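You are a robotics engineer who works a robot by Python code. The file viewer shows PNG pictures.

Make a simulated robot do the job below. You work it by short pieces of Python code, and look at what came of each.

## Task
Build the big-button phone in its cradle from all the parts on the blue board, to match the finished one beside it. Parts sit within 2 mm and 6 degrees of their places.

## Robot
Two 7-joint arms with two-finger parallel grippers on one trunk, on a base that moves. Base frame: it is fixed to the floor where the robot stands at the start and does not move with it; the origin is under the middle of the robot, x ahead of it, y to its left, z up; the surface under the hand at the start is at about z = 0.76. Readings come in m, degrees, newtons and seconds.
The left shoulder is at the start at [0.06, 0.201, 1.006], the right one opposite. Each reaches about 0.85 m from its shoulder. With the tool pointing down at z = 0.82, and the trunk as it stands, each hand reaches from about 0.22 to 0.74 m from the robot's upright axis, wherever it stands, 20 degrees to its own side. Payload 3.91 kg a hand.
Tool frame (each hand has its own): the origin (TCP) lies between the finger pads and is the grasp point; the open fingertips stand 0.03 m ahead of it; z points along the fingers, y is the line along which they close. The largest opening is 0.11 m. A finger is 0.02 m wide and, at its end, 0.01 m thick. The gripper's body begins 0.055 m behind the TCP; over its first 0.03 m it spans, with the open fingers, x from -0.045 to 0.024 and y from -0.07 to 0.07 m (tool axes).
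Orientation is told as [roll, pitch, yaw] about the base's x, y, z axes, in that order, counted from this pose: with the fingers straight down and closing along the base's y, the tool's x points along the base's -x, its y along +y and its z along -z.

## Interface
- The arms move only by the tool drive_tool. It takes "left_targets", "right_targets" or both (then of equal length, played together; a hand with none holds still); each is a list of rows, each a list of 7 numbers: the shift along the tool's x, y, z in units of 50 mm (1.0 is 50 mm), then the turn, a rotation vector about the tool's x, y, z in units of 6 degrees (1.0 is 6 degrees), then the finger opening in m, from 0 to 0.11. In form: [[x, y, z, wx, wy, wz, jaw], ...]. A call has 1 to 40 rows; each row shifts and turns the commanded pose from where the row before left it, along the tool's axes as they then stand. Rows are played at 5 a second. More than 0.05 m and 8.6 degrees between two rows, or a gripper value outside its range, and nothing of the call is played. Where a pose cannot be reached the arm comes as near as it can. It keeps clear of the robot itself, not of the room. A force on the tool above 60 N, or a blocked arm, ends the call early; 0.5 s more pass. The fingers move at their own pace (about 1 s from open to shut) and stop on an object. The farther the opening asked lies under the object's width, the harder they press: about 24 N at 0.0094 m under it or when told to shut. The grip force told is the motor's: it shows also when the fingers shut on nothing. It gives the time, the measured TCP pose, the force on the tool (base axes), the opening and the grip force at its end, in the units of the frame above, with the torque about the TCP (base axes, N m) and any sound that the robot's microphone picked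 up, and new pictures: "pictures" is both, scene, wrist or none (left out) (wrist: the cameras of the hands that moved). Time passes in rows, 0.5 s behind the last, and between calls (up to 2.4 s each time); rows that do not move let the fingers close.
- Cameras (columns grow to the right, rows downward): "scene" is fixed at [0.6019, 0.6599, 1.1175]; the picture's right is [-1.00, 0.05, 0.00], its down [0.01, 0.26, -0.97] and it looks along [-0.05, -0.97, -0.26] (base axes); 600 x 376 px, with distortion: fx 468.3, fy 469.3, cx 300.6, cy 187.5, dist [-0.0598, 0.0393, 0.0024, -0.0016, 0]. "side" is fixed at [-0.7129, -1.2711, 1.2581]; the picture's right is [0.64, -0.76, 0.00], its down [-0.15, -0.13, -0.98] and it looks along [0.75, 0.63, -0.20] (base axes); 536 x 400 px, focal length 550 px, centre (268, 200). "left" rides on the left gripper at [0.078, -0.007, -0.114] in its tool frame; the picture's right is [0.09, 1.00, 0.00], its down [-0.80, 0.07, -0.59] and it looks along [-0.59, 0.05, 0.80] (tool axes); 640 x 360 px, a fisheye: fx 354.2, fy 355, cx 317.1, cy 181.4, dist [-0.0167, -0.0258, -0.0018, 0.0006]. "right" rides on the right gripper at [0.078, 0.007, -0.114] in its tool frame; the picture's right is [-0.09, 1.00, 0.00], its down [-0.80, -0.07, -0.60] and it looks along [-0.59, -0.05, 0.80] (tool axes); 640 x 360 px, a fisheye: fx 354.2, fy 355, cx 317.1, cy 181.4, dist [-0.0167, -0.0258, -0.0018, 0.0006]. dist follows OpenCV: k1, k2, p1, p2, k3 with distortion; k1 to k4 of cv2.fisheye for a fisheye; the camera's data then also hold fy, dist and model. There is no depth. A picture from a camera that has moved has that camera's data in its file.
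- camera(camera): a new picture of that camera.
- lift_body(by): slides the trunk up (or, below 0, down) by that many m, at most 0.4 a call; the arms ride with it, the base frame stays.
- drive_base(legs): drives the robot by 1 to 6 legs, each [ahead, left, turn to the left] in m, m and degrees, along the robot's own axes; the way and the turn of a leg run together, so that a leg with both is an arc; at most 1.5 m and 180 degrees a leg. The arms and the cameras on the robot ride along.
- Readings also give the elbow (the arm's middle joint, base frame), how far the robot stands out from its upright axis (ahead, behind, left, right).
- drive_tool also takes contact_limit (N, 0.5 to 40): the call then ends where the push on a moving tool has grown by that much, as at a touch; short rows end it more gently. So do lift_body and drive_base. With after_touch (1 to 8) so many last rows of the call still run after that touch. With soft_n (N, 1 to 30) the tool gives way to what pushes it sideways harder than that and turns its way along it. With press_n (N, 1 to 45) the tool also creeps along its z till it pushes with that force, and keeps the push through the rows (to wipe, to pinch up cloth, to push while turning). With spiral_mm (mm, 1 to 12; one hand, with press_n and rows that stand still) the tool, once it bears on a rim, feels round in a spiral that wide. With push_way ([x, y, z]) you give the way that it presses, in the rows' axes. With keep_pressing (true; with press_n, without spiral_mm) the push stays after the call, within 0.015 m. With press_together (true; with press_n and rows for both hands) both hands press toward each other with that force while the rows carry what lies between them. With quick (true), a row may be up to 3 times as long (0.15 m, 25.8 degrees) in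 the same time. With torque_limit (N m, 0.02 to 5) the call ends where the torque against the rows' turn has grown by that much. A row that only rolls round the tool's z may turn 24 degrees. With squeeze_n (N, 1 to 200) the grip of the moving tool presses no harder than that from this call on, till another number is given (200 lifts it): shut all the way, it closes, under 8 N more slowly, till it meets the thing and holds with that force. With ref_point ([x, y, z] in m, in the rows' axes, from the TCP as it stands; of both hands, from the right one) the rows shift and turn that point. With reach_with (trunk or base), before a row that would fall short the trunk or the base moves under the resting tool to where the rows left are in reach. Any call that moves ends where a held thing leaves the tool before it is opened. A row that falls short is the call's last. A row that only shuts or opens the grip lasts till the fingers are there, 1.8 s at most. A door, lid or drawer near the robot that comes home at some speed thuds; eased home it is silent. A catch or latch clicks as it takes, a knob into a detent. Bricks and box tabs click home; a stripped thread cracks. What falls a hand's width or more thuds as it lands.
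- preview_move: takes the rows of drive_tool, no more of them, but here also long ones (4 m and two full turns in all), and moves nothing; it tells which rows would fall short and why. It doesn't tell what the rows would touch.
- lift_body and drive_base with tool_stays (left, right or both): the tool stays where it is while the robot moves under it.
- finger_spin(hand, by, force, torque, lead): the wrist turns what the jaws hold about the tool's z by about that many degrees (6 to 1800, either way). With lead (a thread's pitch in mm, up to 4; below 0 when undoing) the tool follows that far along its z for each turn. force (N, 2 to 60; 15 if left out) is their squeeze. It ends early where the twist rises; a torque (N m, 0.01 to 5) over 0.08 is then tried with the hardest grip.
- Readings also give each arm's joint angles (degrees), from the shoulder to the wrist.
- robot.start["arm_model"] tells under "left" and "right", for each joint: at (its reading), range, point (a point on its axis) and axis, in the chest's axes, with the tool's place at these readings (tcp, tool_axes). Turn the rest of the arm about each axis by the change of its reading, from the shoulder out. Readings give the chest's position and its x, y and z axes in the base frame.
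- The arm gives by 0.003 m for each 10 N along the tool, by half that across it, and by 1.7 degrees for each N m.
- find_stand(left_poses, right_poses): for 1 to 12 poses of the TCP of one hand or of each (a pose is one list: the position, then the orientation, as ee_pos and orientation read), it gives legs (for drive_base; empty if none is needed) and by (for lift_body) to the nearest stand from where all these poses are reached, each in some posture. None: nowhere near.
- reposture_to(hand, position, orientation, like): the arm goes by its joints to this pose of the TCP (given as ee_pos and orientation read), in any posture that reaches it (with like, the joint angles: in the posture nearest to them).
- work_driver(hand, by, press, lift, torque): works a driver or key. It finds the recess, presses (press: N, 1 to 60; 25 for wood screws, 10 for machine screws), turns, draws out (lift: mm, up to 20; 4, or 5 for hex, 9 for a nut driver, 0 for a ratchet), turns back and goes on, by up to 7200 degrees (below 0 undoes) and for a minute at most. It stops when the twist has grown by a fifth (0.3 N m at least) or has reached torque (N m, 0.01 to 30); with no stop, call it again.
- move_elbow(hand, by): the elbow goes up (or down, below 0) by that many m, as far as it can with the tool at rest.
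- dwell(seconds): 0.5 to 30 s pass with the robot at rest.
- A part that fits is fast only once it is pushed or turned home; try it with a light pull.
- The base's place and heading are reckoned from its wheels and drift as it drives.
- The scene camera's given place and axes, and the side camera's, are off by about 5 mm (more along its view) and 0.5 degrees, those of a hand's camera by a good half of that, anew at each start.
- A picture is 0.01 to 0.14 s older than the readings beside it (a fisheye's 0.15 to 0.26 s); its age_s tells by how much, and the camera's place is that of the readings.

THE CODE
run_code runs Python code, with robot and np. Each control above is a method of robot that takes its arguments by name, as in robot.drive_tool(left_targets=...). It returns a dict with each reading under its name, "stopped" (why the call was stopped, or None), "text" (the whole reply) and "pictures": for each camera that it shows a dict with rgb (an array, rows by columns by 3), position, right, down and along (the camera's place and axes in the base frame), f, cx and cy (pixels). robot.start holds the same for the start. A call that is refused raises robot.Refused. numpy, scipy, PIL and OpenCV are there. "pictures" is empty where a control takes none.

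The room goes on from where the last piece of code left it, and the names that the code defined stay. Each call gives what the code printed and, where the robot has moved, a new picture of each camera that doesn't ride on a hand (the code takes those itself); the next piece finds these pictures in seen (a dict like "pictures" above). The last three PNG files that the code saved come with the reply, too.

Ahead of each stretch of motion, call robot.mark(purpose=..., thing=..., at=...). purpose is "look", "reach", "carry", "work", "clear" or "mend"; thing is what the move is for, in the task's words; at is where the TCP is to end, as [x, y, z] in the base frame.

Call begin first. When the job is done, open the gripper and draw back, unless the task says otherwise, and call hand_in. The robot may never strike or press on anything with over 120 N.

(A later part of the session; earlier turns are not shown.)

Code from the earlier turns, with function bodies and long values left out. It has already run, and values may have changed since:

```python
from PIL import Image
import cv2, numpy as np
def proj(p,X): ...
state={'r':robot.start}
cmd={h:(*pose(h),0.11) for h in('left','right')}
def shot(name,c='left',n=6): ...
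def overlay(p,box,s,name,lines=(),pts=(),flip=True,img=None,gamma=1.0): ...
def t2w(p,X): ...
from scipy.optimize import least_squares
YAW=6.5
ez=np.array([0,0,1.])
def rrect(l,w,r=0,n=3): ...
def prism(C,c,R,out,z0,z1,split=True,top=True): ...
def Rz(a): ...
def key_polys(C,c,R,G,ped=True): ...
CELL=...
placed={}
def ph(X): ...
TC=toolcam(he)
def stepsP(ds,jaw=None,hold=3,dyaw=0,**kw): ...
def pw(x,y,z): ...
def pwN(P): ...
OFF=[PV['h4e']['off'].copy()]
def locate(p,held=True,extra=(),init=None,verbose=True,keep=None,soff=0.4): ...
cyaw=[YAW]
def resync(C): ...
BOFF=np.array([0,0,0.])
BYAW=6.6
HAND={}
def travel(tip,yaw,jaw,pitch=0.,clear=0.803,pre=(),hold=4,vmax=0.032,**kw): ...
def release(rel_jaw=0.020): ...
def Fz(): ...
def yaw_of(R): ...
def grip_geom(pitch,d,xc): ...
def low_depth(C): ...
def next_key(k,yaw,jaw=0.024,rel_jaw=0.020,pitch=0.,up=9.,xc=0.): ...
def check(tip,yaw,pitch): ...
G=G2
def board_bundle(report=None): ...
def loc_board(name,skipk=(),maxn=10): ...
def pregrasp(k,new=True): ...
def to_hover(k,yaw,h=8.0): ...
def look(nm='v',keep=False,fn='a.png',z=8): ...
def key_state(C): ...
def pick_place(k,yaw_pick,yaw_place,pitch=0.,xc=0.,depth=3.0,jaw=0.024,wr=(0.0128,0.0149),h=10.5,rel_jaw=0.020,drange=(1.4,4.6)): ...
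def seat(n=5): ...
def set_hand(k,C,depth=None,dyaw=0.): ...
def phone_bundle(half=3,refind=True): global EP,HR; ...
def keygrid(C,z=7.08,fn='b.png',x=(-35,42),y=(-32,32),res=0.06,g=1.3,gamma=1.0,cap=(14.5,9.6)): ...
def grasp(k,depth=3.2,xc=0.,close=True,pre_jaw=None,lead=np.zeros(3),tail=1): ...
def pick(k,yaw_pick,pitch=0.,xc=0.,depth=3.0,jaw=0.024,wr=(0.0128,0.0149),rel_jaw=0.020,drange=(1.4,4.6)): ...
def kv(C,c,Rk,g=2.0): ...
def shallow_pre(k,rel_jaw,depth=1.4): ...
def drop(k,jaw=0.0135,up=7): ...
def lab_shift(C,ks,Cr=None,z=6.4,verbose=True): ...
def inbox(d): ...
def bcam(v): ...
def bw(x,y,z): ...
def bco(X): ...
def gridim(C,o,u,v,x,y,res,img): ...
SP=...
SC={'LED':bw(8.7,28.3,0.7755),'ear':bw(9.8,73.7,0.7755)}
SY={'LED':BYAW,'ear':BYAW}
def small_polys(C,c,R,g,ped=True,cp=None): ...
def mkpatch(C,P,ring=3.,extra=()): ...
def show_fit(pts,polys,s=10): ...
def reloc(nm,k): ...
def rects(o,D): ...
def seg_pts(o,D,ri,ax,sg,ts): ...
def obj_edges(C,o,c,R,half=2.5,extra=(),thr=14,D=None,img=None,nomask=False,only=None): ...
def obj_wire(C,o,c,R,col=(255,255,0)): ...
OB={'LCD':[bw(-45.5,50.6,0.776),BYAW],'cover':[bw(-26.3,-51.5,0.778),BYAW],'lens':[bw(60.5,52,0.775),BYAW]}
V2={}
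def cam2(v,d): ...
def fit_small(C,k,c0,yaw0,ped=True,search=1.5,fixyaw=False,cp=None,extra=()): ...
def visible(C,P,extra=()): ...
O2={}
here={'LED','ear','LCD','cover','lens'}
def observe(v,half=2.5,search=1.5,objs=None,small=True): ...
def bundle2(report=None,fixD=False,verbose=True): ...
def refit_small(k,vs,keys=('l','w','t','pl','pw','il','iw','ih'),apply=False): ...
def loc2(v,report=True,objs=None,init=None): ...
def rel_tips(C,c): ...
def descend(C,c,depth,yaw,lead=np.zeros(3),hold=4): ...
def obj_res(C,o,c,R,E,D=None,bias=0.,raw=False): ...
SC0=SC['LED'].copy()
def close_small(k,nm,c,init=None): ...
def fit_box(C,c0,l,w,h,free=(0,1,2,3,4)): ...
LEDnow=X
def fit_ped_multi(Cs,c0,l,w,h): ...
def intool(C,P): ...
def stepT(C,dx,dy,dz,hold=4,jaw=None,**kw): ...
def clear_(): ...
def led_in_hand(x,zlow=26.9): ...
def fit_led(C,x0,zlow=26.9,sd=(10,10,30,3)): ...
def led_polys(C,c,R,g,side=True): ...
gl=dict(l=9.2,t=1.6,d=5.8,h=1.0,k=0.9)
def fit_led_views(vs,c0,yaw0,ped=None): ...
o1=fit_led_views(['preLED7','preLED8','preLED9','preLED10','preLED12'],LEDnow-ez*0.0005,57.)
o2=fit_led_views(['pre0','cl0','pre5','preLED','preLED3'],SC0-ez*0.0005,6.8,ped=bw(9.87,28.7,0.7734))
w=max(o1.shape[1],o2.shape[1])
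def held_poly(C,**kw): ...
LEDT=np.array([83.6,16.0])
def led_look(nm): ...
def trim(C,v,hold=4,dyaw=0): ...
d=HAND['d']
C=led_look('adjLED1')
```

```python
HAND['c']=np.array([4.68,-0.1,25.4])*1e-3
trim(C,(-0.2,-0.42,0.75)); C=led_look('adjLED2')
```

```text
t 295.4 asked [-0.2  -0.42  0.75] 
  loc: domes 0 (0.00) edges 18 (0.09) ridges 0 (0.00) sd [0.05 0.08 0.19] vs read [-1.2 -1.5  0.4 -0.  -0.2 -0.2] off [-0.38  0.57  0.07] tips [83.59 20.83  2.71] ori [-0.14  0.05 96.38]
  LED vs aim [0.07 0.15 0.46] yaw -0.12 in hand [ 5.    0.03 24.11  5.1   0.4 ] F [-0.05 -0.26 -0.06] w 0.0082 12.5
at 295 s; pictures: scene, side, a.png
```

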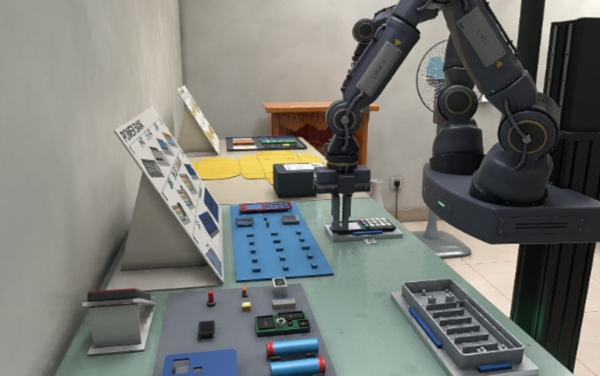

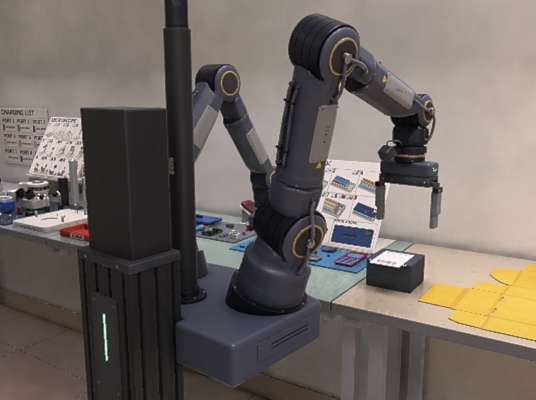

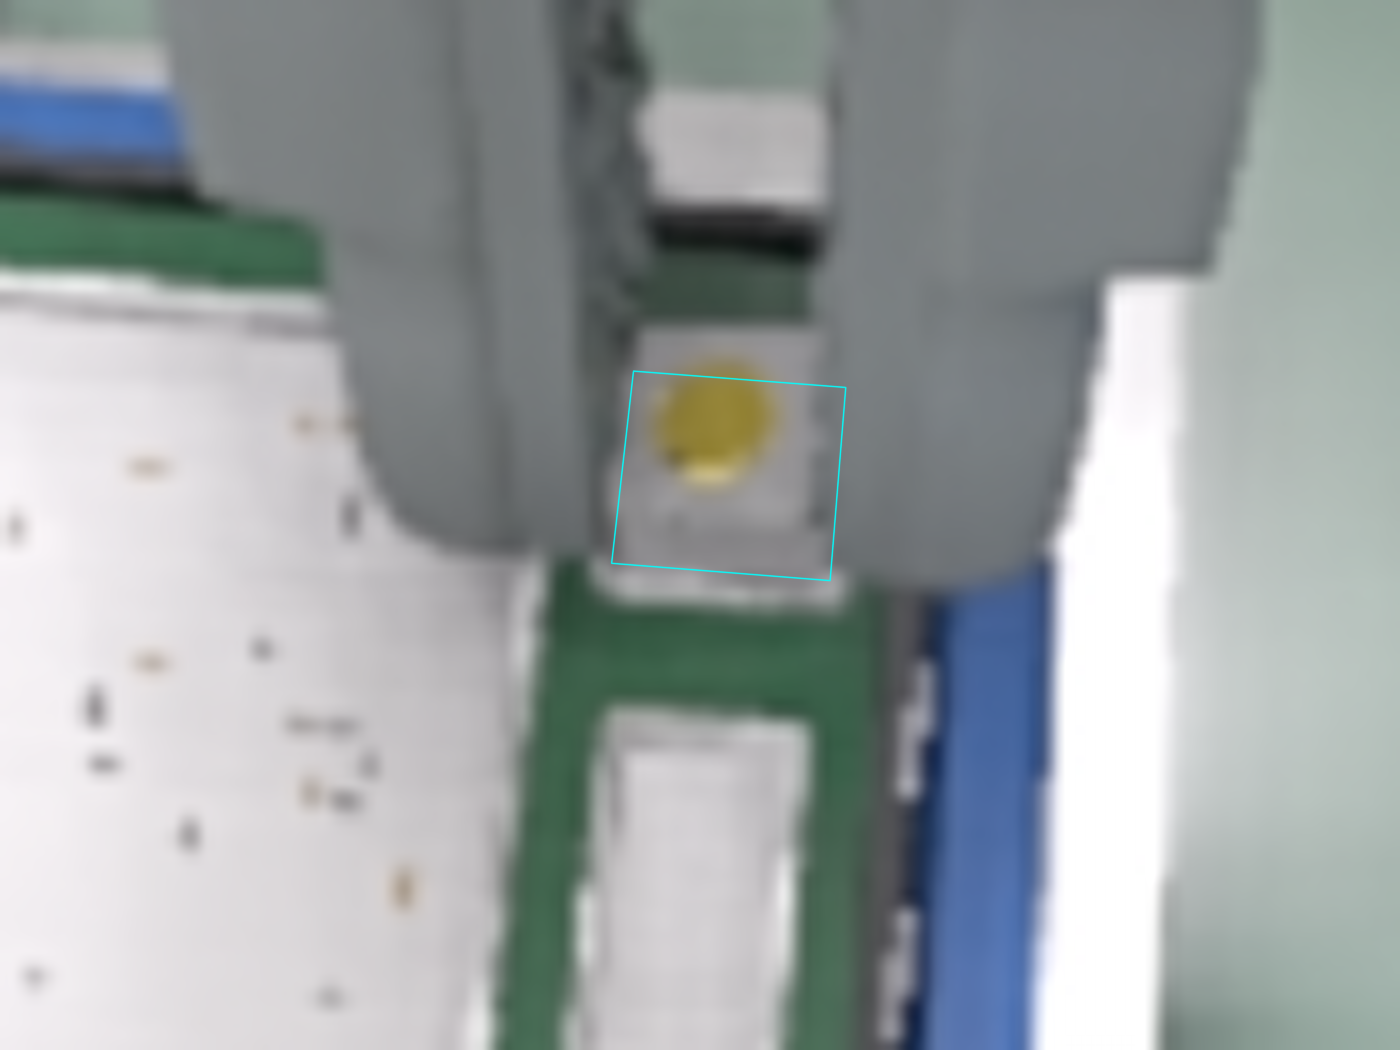

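```python
robot.mark(purpose='clear',thing='LED',at=list(cmd['left'][0]+ez*0.007))
stepsP([(0,0,0,0.0135)],hold=4,quiet=True); HAND['k']=None
def pocket_view(nm,ctr=(84.1,16),sz=(9.7,9.7),box=(250,60,390,165),extra=()):
    C=locate(shot(nm,n=12),held=True,extra=extra); HAND['last']=C; o=rrect(*sz)+ctr; o=np.vstack([o,o[:1]])
    overlay(C,box,10,'a.png',[(proj(C,pwN(np.c_[o,np.full(5,2.25)])),(0,255,255))],img=C['f32']*1.15,gamma=0.9); print(Fz(),state['r']['left_width']); return C
C=pocket_view('relLED')
```

```text
loc: domes 0 (0.00) edges 17 (0.09) ridges 0 (0.00) sd [0.06 0.08 0.2 ] vs read [-0.  -0.5  0.9 -0.1 -0.3 -0.1] off [-0.63  0.54  0.11] tips [84.16 20.38  2.39] ori [-0.14  0.04 96.43]
[-0.07  0.05  0.48] 0.013
at 297 s; pictures: scene, side, a.png
```

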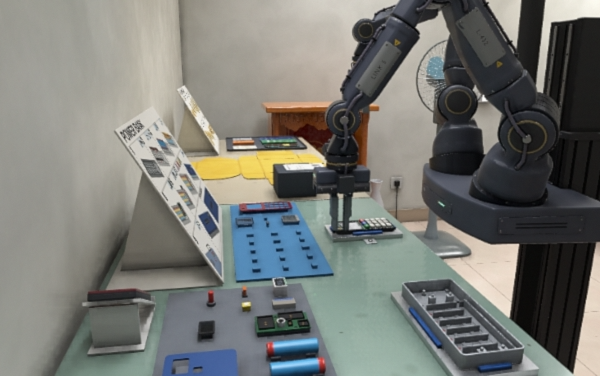

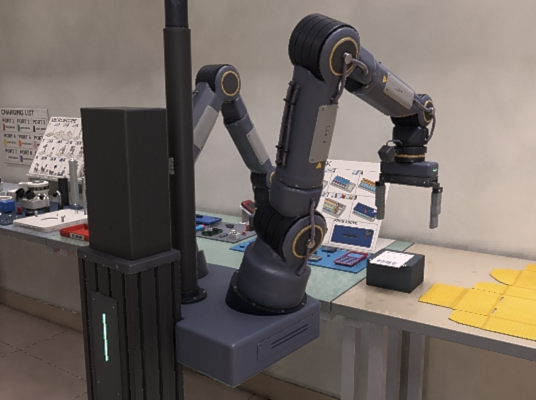

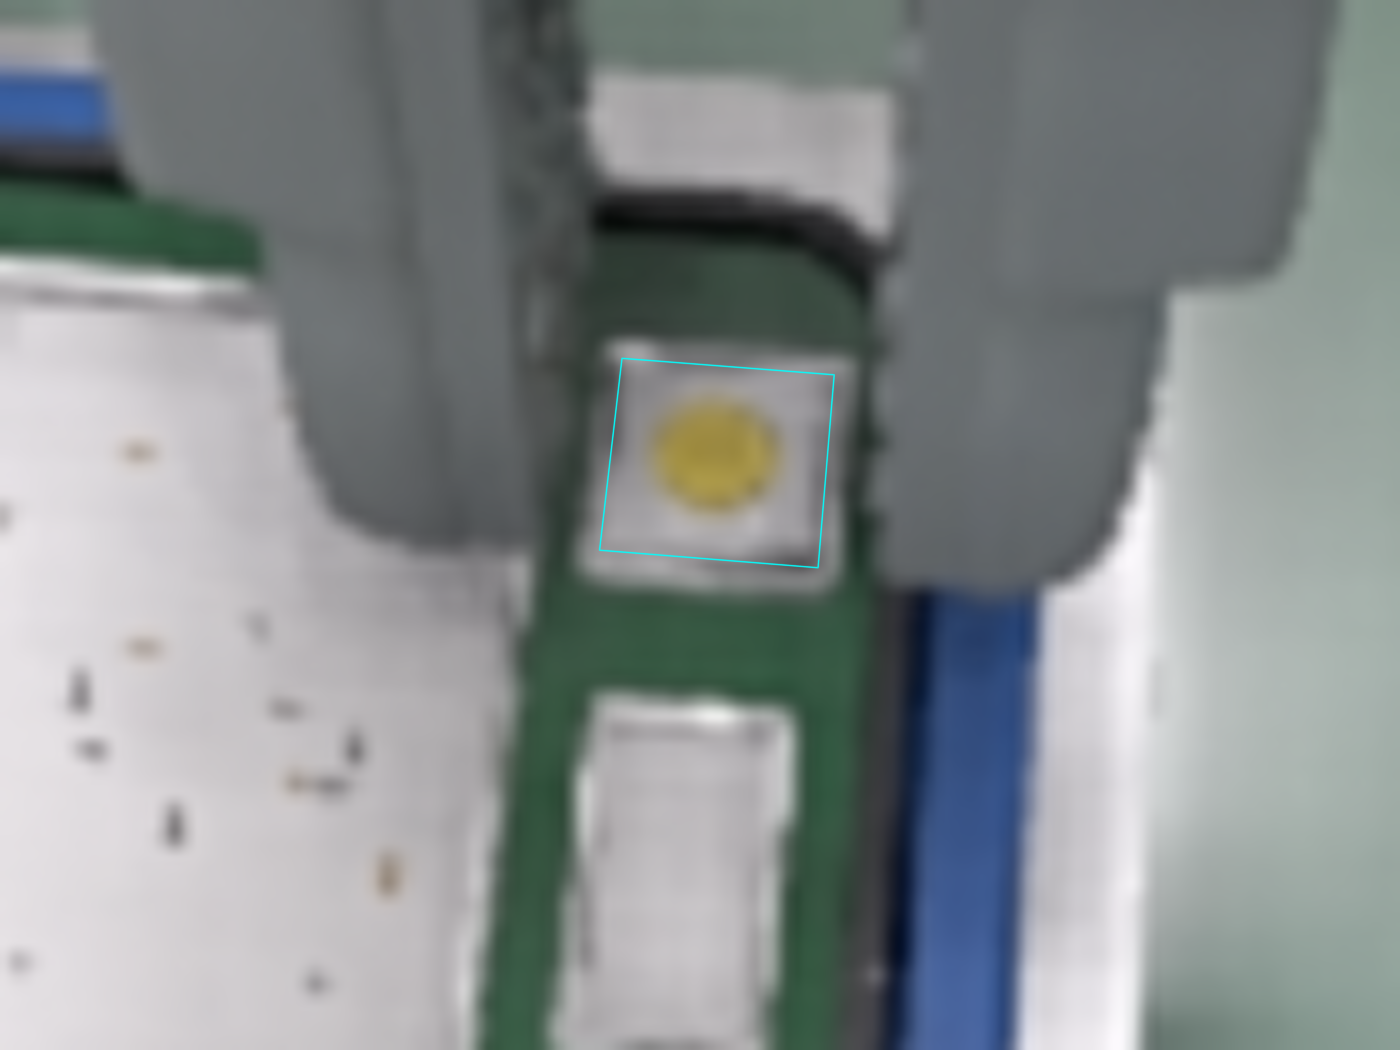

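```python
resync(C); stepsP([(0,0,2.5,0.0135),(0,0,5,0.0175)],hold=0,quiet=True); placed['LED']=1
robot.mark(purpose='reach',thing='earpiece',at=list(SC['ear']+ez*0.028))
travel(SC['ear']+ez*0.0065-BOFF*0.7,BYAW+90,0.0175,pitch=0.,hold=4,clear=0.80)
C=loc2('preEar',objs={'LCD','cover','ear'}); print('rel',rel_tips(C,SC['ear']).round(2),bco(SC['ear']),O2['preEar'].get('ear_yaw'),bundle2.rel)
overlay(C,(0,0,640,260),2.55,'a.png',sum([obj_wire(C,o,OB[o][0],Rz(OB[o][1])) for o in OB],[]),pts=[(proj(C,[SC['ear']]),(255,0,0))],img=C['f32']*1.2);
outs=[]; re_=refit_small('ear',['preEar','preLED8','pre0','pre9','pre5']); Image.fromarray(outs[0][:,:1650]).save('b.png')
```

```text
t 300.7 stop None pos [0.6212, -0.3461, 0.8112] ori [0.2, 0.0, 96.6] F [-0.5, 0.1, -0.1] w 0.0171 g 0.0 q [-24.2, 62.8, -27.2, 68.0, 5.2, 55.9, 104.0]
    ["left joints allow a turn about the tool's z of: [310.0, -90.0]"]
    err mm [-0.  -1.8 -1. ] deg [-0.02  0.2  -0.  ]
   preEar [-0.18 -0.54  0.85  0.02  0.01 -0.03] sd [0.12 0.14 0.23] {'LCD': (4, 0.14)} {'ear': [0.1, -0.0]}
rel [ 0.2   0.69 -5.97] [  9.7979  74.3953 776.3739] 6.99874462951148 {'LCD': np.float64(0.22891265570462566), 'cover': np.float64(0.2354178554999766), 'lens': np.float64(1.0270553709087535), 'LED': np.float64(0.25221961580297314), 'ear': np.float64(0.23637844222210913)}
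ear [  9.8   74.36 776.78] 6.601799779493039 {'l': 6.18, 'w': 13.76, 't': 2.1, 'pl': 4.73, 'pw': 11.94, 'il': 3.11, 'iw': 10.27, 'ih': 0.2} [[0.07, -0.18], [0.13, -0.21], [-0.2, -0.0], [0.04, 0.17], [-0.15, 0.31]] [0.08 0.09 0.12 0.16 0.06 0.08 0.25 0.07 0.1  0.03 0.04 0.11]
at 301 s; pictures: scene, side, a.png, b.png
```

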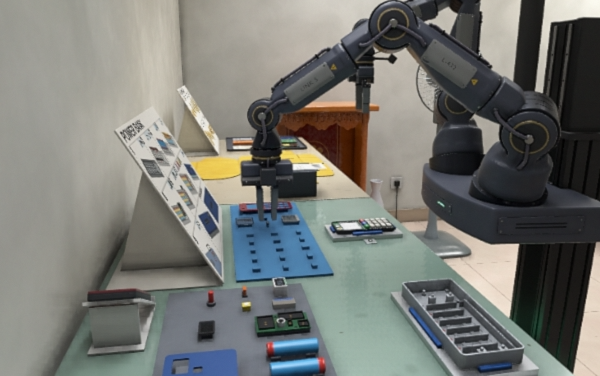

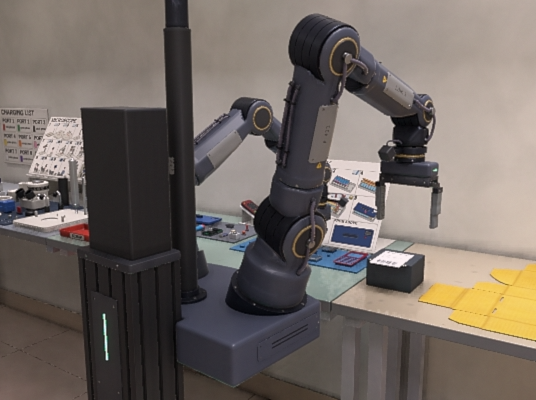

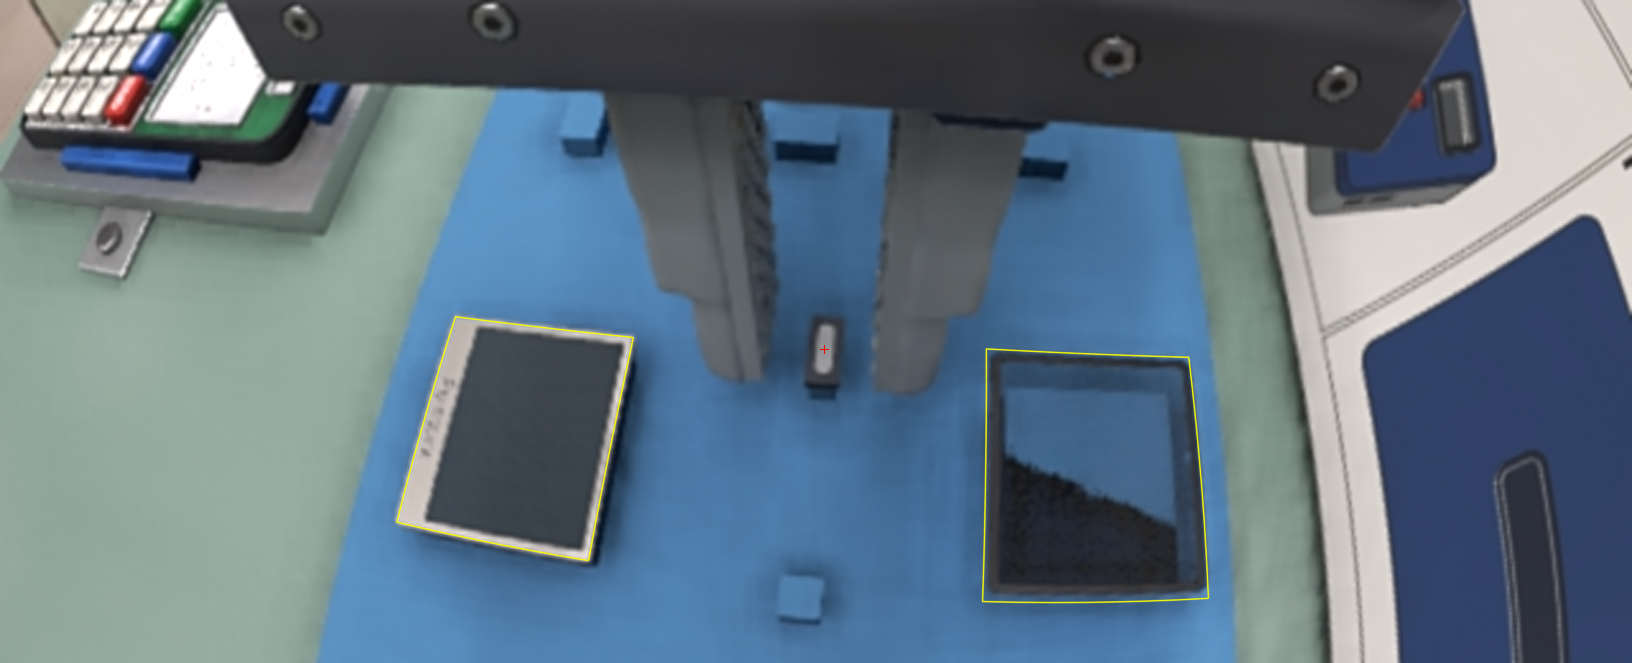

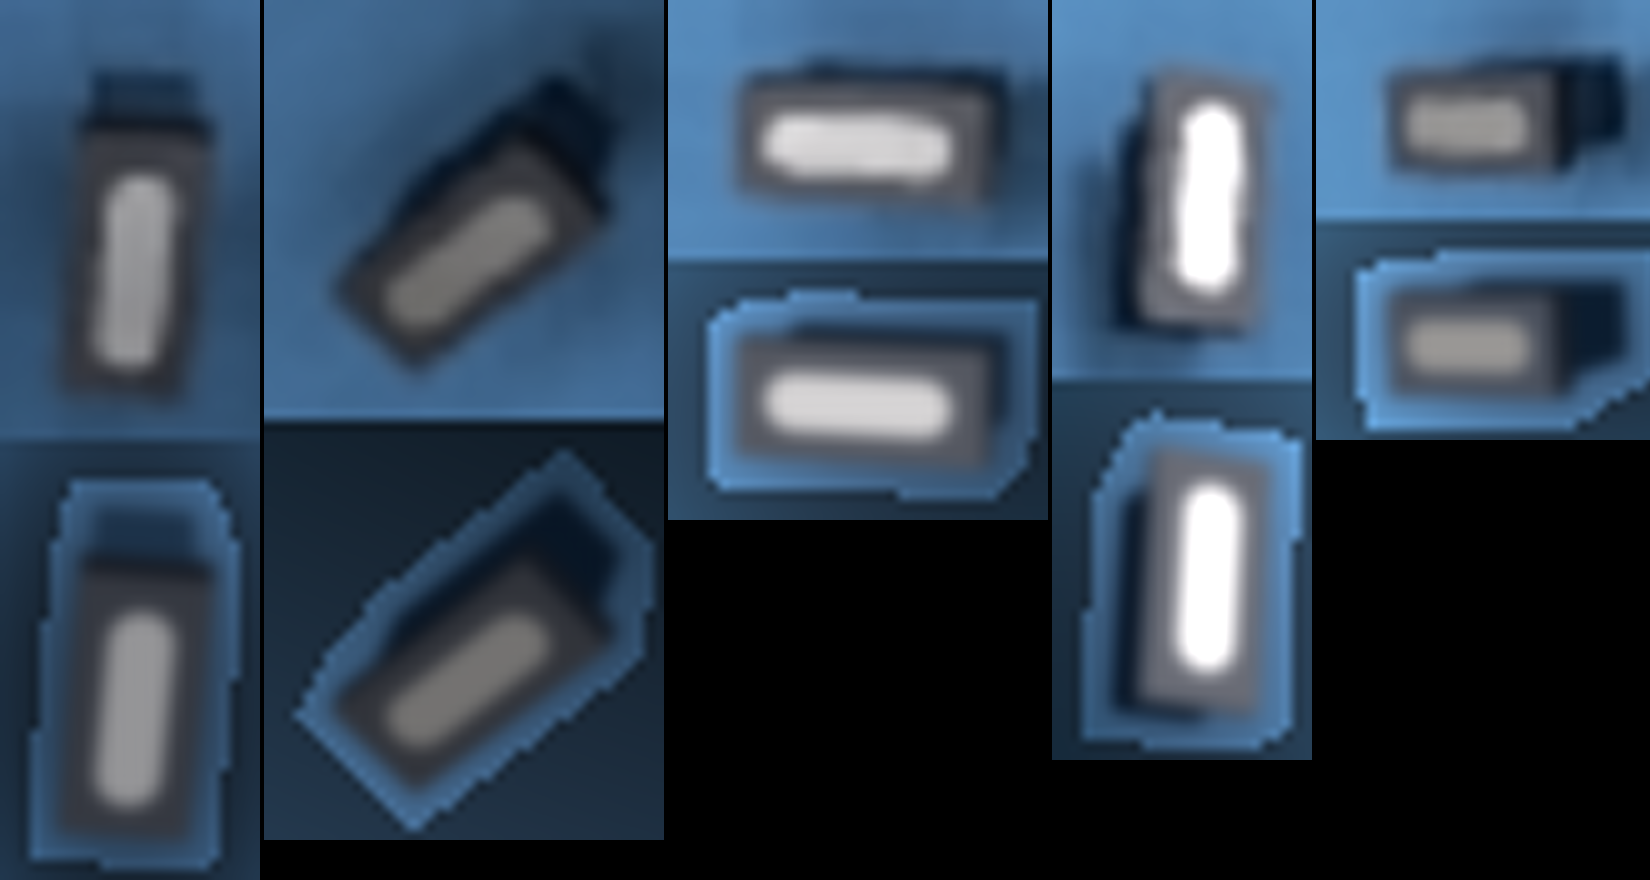

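```python
SC['ear'][2]=0.7765; SY['ear']=6.65; SP['ear'].update(l=6.25,w=13.85,t=2.3,il=3.1,iw=10.3,ih=0.1)
rt=rel_tips(C,SC['ear']); trim(C,(rt[0]*0.8,rt[1]*0.8,rt[2]-2.4))
C=loc2('preEar2',objs={'LCD','cover','ear'},init=V2['preEar']); rt=rel_tips(C,SC['ear']); print('rel',rt.round(2),bco(SC['ear']))
def close_part(k,nm,c,jaw,sq,init,step=(0,0,0)):
    resync(C); stepsP([tuple(step)+(cmd['left'][2],)]*(1 if np.any(step) else 0)+[(0,0,0,jaw),(0,0,0,jaw)],hold=2,squeeze_n=sq); here.discard(k)
    Cc=loc2(nm,init=init); t,R=Cc['tcp']; print('w',state['r']['left_width'],'g',state['r']['left_grip_force'],'depth',rel_tips(Cc,c)[2].round(2),'F',Fz()); return Cc
if 1.9<rt[2]<3.4 and abs(rt[0])<1.0:
    c=SC['ear'].copy(); C=close_part('ear','clEar',c,0.003,6,V2['preEar2']); t,R=C['tcp']
    a=fit_small(C,'ear',c+R[:,1]*(-0.0001-R[:,1]@(c-t)),yaw_of(R)-90,ped=False,search=0.75,fixyaw=True)
    HAND.update(k='ear',c=R.T@(a[0]-t),R=R.T@Rz(yaw_of(R)-90),C=C,depth=rel_tips(C,a[0])[2],box=(8,4,4)); print('in hand',(HAND['c']*1e3).round(2),'moved',((a[0]-c)*1e3).round(2),'fit',round(a[2],1))
overlay(C,(270,80,370,160),12,'b.png',img=C['f32']*1.4,gamma=0.75);
```

```text
t 301.8 asked [ 0.16  0.56 -8.24] 
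   preEar2 [-0.67 -1.49  1.32  0.    0.01  0.02] sd [0.11 0.13 0.22] {'LCD': (4, 0.14)} {'ear': [0.0, 0.0]}
rel [ 0.16 -0.13  1.26] [  9.8035  74.398  776.3699]
at 302 s; pictures: scene, side, b.png
```

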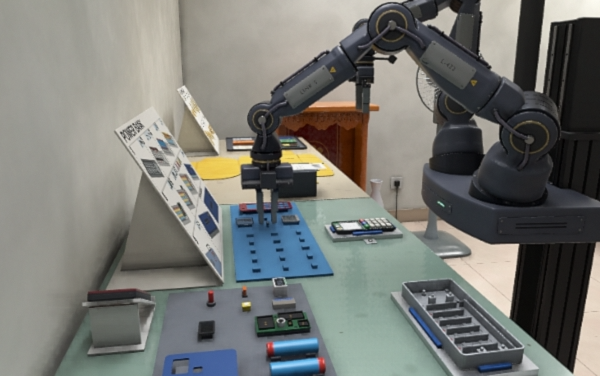

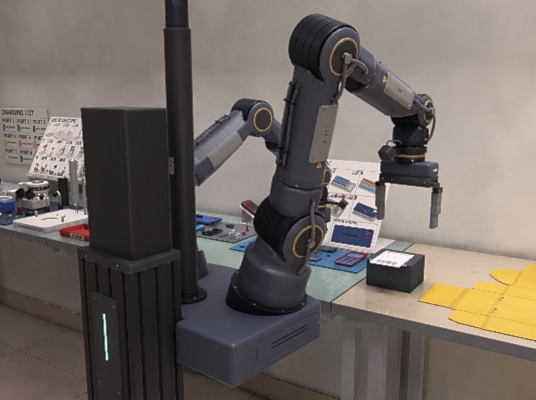

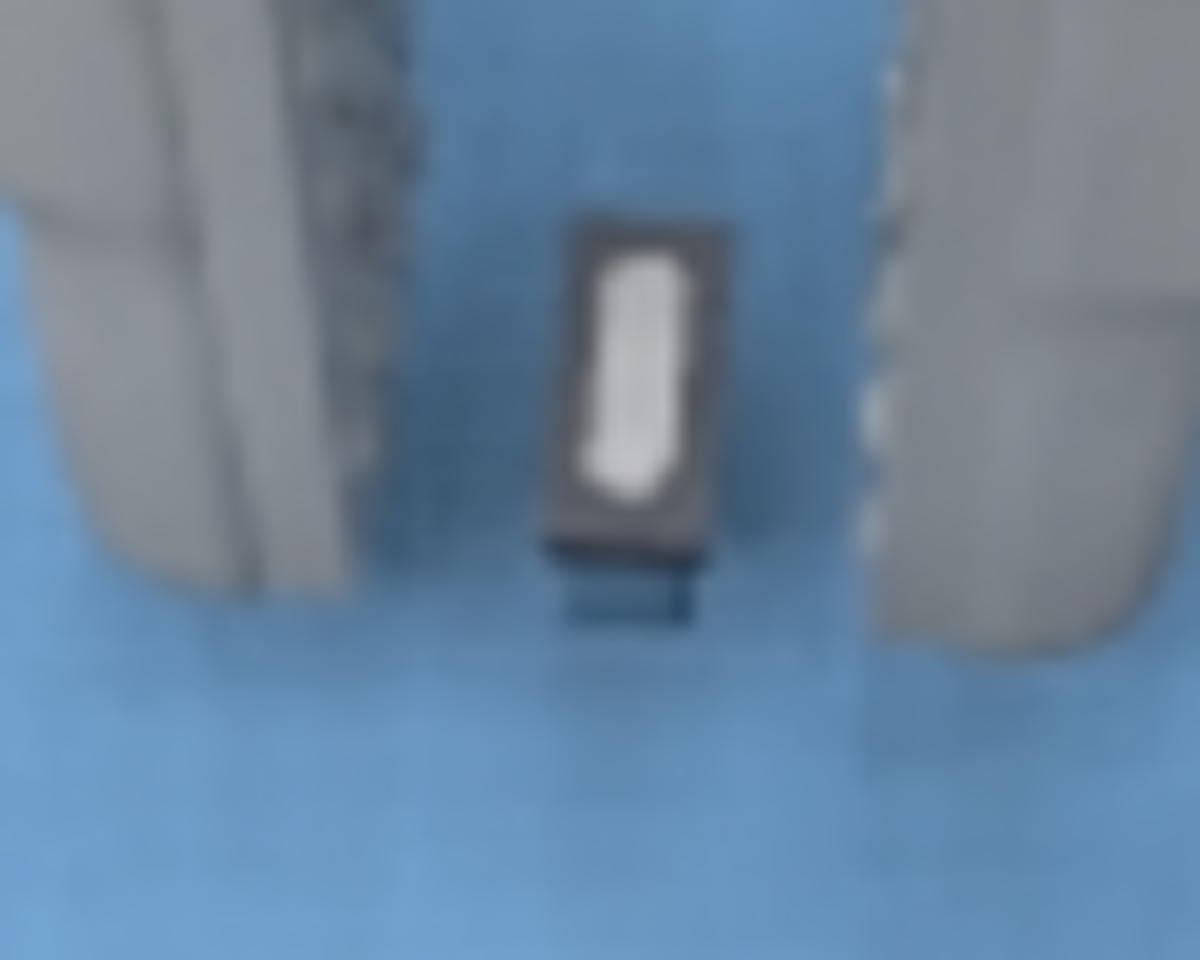

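```python
trim(C,(0.1,0,-1.05))
C=loc2('preEar3',objs={'LCD','cover','ear'},init=V2['preEar2']); rt=rel_tips(C,SC['ear']); print('rel',rt.round(2),bco(SC['ear']))
def ear_close():
    global C
    c=SC['ear'].copy(); C=close_part('ear','clEar',c,0.003,6,V2['preEar2']); t,R=C['tcp']
    a=fit_small(C,'ear',c+R[:,1]*(-0.0001-R[:,1]@(c-t)),yaw_of(R)-90,ped=False,search=0.75,fixyaw=True)
    HAND.update(k='ear',c=R.T@(a[0]-t),R=R.T@Rz(yaw_of(R)-90),C=C,depth=rel_tips(C,a[0])[2],box=(8,4,4)); print('in hand',(HAND['c']*1e3).round(2),'moved',((a[0]-c)*1e3).round(2),'fit',round(a[2],1))
if 1.95<rt[2]<3.4 and abs(rt[0])<1.1: ear_close()
overlay(C,(270,80,370,160),12,'b.png',img=C['f32']*1.4,gamma=0.75);
```

```text
t 302.9 asked [ 0.1   0.   -1.05] 
   preEar3 [ 0.13 -0.79  1.28  0.01 -0.01  0.01] sd [0.11 0.13 0.22] {'LCD': (4, 0.12)} {'ear': [-0.0, 0.0]}
rel [ 0.22 -0.67  1.98] [  9.8009  74.393  776.3617]
t 304.7 stop None pos [0.6204, -0.3437, 0.8032] ori [0.1, 0.1, 96.6] F [0.2, -0.2, -0.9] w 0.0057 g 7.8 q [-23.7, 63.3, -27.0, 68.3, 5.4, 54.8, 103.7]
    ["left joints allow a turn about the tool's z of: [310.0, -90.0]"]
    err mm [-0.5  0.6 -1.2] deg [-0.11  0.09 -0.  ]
   clEar [ 0.05 -0.79  1.66 -0.    0.03 -0.01] sd [0.15 0.15 0.29] {'LCD': (4, 0.12)} {}
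w 0.0057 g 7.8 depth 1.73 F [-0.03 -0.1   0.05]
in hand [ 0.18 -0.16 28.27] moved [-0.18  0.7   0.  ] fit 4.3
at 305 s; pictures: scene, side, b.png
```

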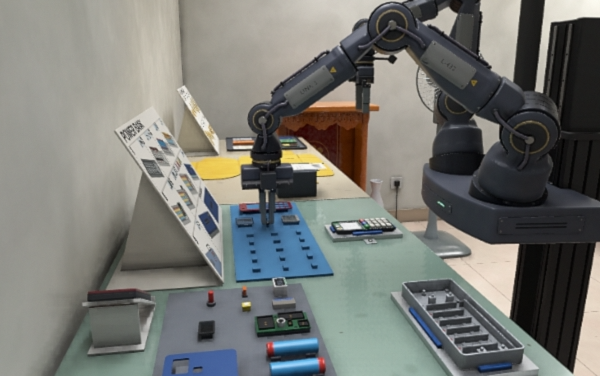

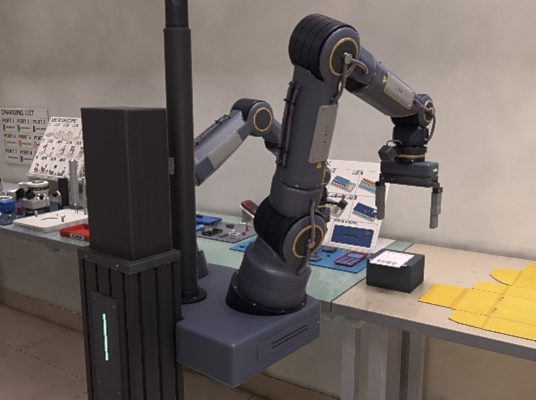

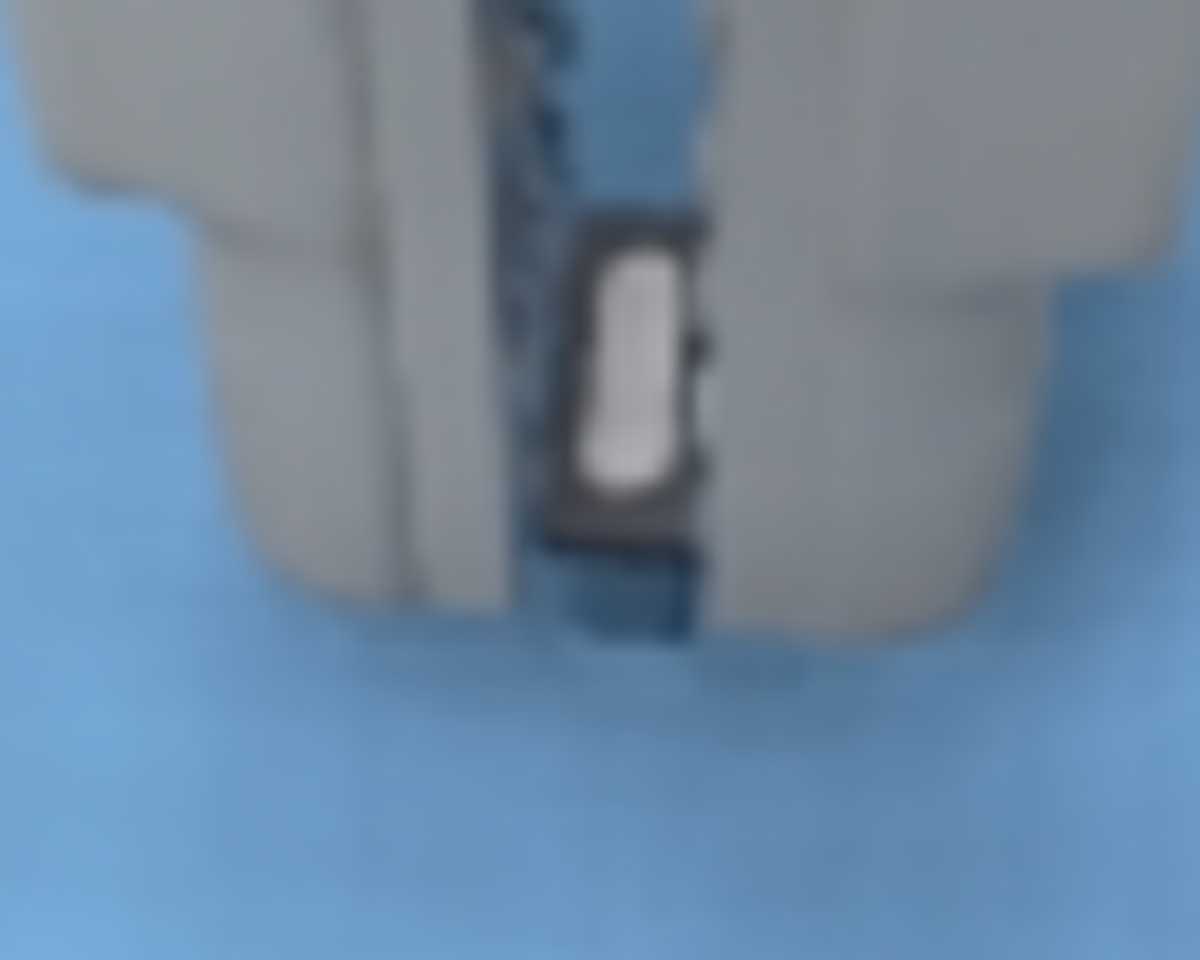

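```python
HAND['c']=np.array([0.40,-0.14,27.87])*1e-3
def slot_uv(C):
    u,v=proj(TC,HAND['c'])[0]; u0,v0=int(u),int(v); g=C['f32'][v0-14:v0+15,u0-4:u0+5].mean(2); lo,hi=np.percentile(g,15),np.percentile(g,80); m=np.clip((g-(lo+hi)/2)/(hi-lo)+0.5,0,1); Y,X=np.mgrid[:29,:9]
    return np.array([(m*X).sum()/m.sum()+u0-4,(m*Y).sum()/m.sum()+v0-14])
UV0=slot_uv(C); print(UV0)
EART=np.array([84.1,-4.0])
def ear_look(nm):
    C=locate(shot(nm,n=12)); HAND['last']=C; t,R=C['tcp']; c=ph(t+R@HAND['c']); tz=ph(t2w(C,[0,0,.03])[0])[2]
    HAND['d']=np.r_[c[:2]-EART,tz-2.25]; HAND['ye']=yaw_of(R)-YAW-90; print('  ear vs aim',HAND['d'].round(2),'yaw %.2f'%HAND['ye'],'slip px',(slot_uv(C)-UV0).round(2),'F',Fz(),'w',state['r']['left_width'],state['r']['left_grip_force'])
    o=rrect(7.1,14.7)+EART; o=np.vstack([o,o[:1]])
    overlay(C,(250,70,390,175),10,'a.png',[(proj(C,pwN(np.c_[o,np.full(5,2.25)])),(0,255,255))],img=C['f32']*1.15,gamma=0.85); return C
robot.mark(purpose='carry',thing='earpiece',at=list(pw(84.0,-3.6,32.3)))
travel(pw(84.0,-3.6,2.25+7.5),YAW+90,0.003,pre=[(0,0,3,0.003)],clear=0.798)
C=ear_look('hovEar')
```

```text
[316.2371 128.3073]
t 307.6 stop None pos [0.4706, -0.302, 0.8173] ori [0.2, 0.0, 96.5] F [1.0, -0.2, 0.5] w 0.006 g 7.5 q [-31.1, 43.5, -30.3, 108.1, 1.1, 35.3, 103.5]
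    ["left joints allow a turn about the tool's z of: [330.0, -120.0]"]
    err mm [ 2.1 -1.4 -1.4] deg [-0.02  0.2  -0.  ]
  loc: domes 0 (0.00) edges 15 (0.19) ridges 0 (0.00) sd [0.07 0.12 0.22] vs read [-1.2  0.4  0.7 -0.  -0.2 -0.1] off [-0.61  0.66  0.11] tips [84.1  -3.73  8.43] ori [-0.04  0.1  96.44]
  ear vs aim [ 0.13 -0.12  6.18] yaw -0.06 slip px [0.05 0.12] F [-0.04 -0.09 -0.05] w 0.006 7.5
at 308 s; pictures: scene, side, a.png
```

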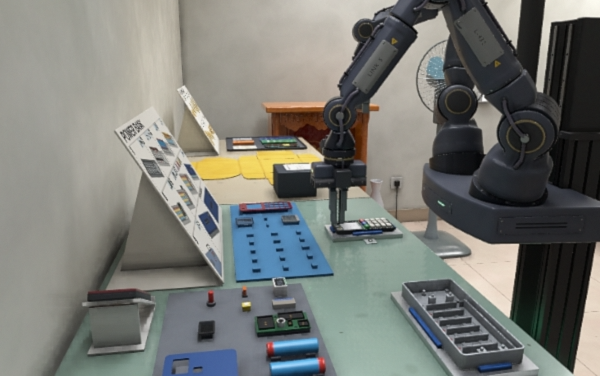

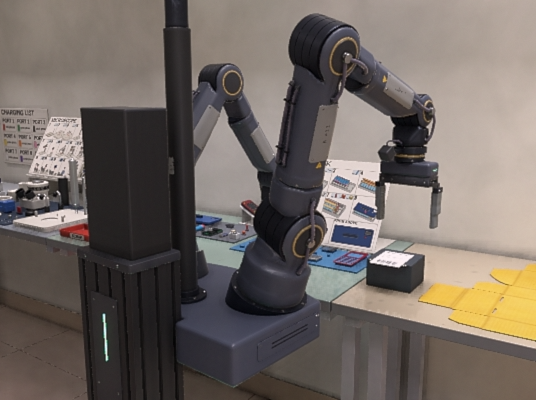

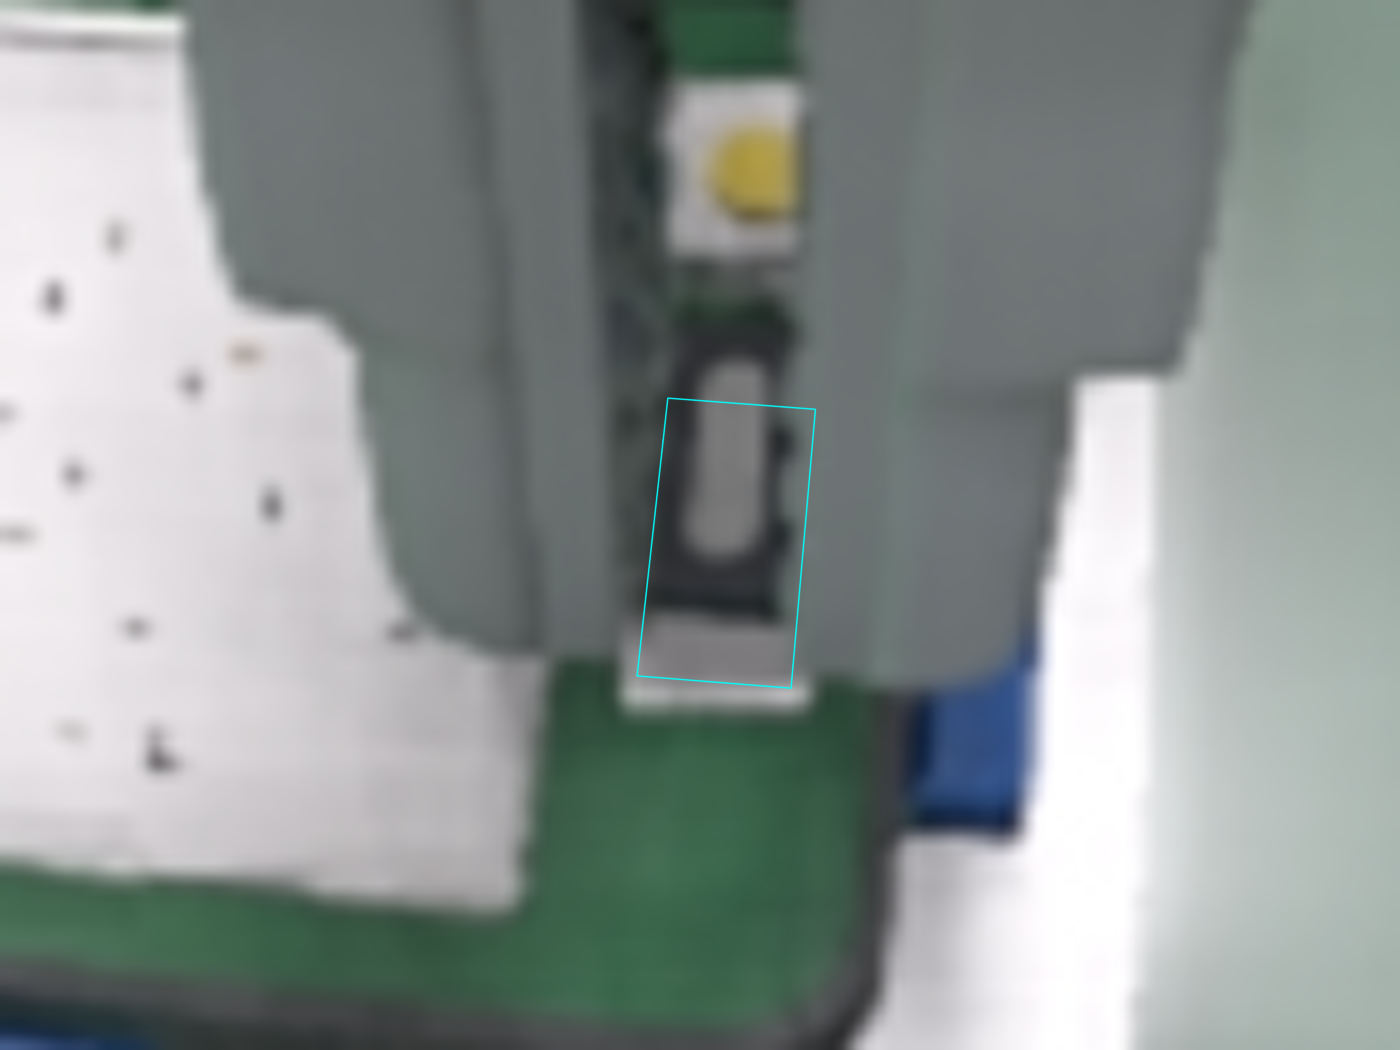

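```python
d=HAND['d']; trim(C,(-0.7*d[0],-0.7*d[1],0.2-d[2])); C=ear_look('adjEar1')
```

```text
t 308.7 asked [-0.09  0.09 -5.98] 
  loc: domes 0 (0.00) edges 16 (0.16) ridges 0 (0.00) sd [0.07 0.11 0.19] vs read [-0.6 -0.8  0.1 -0.  -0.2 -0.2] off [-0.64  0.66  0.08] tips [84.39 -3.31  2.28] ori [-0.05  0.11 96.42]
  ear vs aim [0.43 0.29 0.03] yaw -0.08 slip px [0.1 0.1] F [0.32 0.13 0.9 ] w 0.006 7.3
at 309 s; pictures: scene, side, a.png
```

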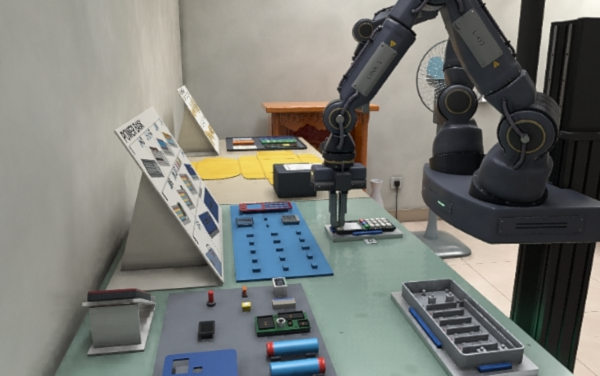

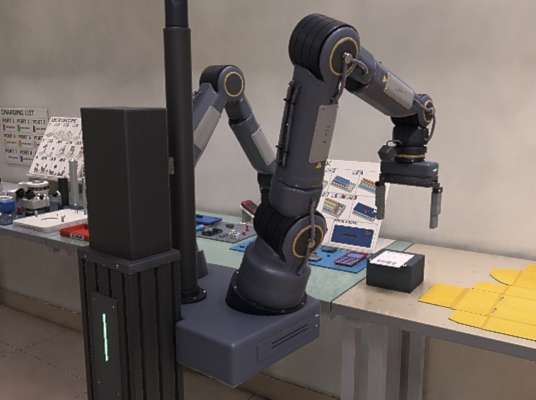

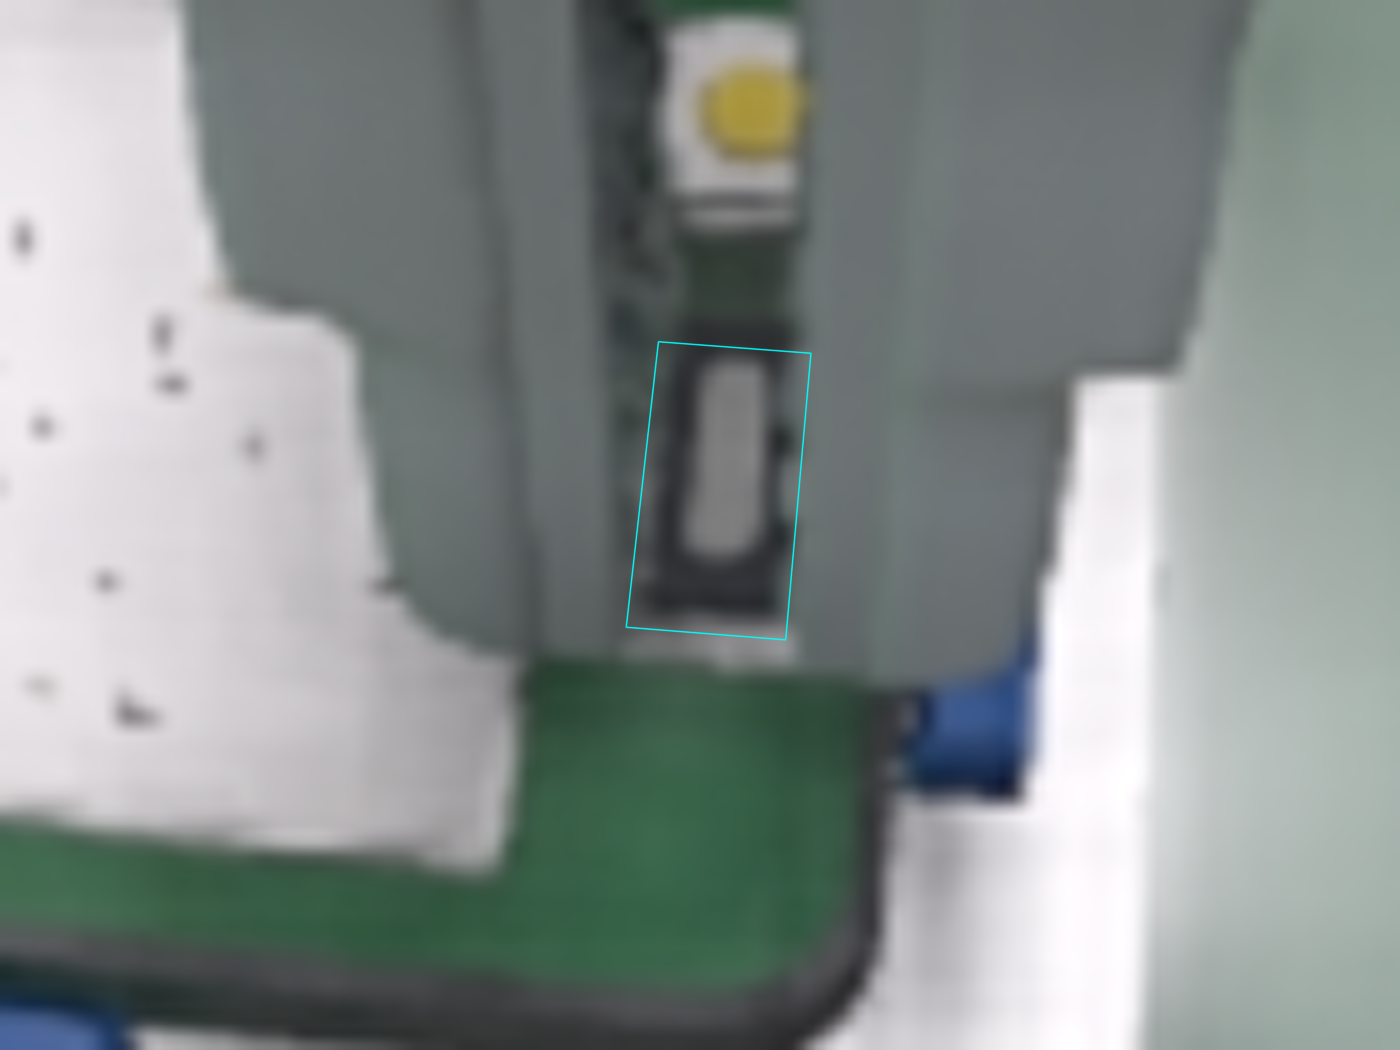

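```python
HAND['c'][0]=0.00027
def trim_loop(lookf,nm,tol=(0.25,0.28),zt=0.25,n=5,zmax=0.9):
    global C
    for i in range(n):
        d=HAND['d']; F=Fz(); g=0.85
        if abs(d[0])<tol[0] and abs(d[1])<tol[1] and d[2]<zmax: return True
        trim(HAND['last'],(-g*d[0],-g*d[1],(zt-d[2])*0.8+max(F[2]-0.3,0)*0.3)); C=lookf(nm+str(i))
        if np.abs(HAND['d'][:2]).max()>1.5 or np.linalg.norm(Fz())>8: return False
    d=HAND['d']; return abs(d[0])<tol[0] and abs(d[1])<tol[1] and d[2]<zmax
HAND['d'][1]+=0.13
ok=trim_loop(ear_look,'trEar',n=4); print(ok)
if ok:
    robot.mark(purpose='clear',thing='earpiece',at=list(cmd['left'][0]+ez*0.007))
    stepsP([(0,0,0,0.011)],hold=4,quiet=True); HAND['k']=None; C=pocket_view('relEar',(84.1,-4),(7.1,14.7),box=(250,70,390,175))
```

```text
t 309.8 asked [-0.36 -0.36  0.36] 
  loc: domes 0 (0.00) edges 15 (0.15) ridges 0 (0.00) sd [0.07 0.11 0.21] vs read [-0.5 -0.8  0.2  0.  -0.2 -0.1] off [-0.56  0.66  0.1 ] tips [84.34 -3.38  2.32] ori [-0.06  0.06 96.45]
  ear vs aim [0.38 0.35 0.07] yaw -0.05 slip px [0.11 0.19] F [0.75 0.84 1.48] w 0.006 7.3
t 310.9 asked [-0.32 -0.3   0.5 ] 
  loc: domes 0 (0.00) edges 16 (0.31) ridges 0 (0.00) sd [0.07 0.11 0.21] vs read [ 0.  -1.   1.   0.1 -0.3 -0.1] off [-0.43  0.69  0.12] tips [83.82 -3.16  3.32] ori [-0.11  0.06 96.47]
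  ear vs aim [-0.15  0.58  1.07] yaw -0.03 slip px [0.09 0.1 ] F [ 0.27 -0.29 -0.22] w 0.006 7.5
t 312.0 asked [ 0.12 -0.49 -0.66] 
  loc: domes 0 (0.00) edges 17 (0.20) ridges 0 (0.00) sd [0.07 0.1  0.17] vs read [-0.1 -0.9  0.  -0.1 -0.1 -0. ] off [-0.58  0.61  0.13] tips [83.57 -3.52  2.41] ori [ 0.05  0.14 96.45]
  ear vs aim [-0.39  0.21  0.16] yaw -0.05 slip px [0.09 0.12] F [-0.12  0.07 -0.01] w 0.006 7.0
t 313.1 asked [ 0.33 -0.18  0.07] 
  loc: domes 0 (0.00) edges 17 (0.20) ridges 0 (0.00) sd [0.07 0.1  0.17] vs read [-0.1 -0.9  0.  -0.1 -0.1 -0. ] off [-0.59  0.62  0.13] tips [83.58 -3.52  2.39] ori [ 0.06  0.13 96.45]
  ear vs aim [-0.38  0.21  0.14] yaw -0.05 slip px [0.08 0.17] F [-0.19 -0.05 -0.1 ] w 0.006 6.9
False
at 313 s; pictures: scene, side, a.png
```

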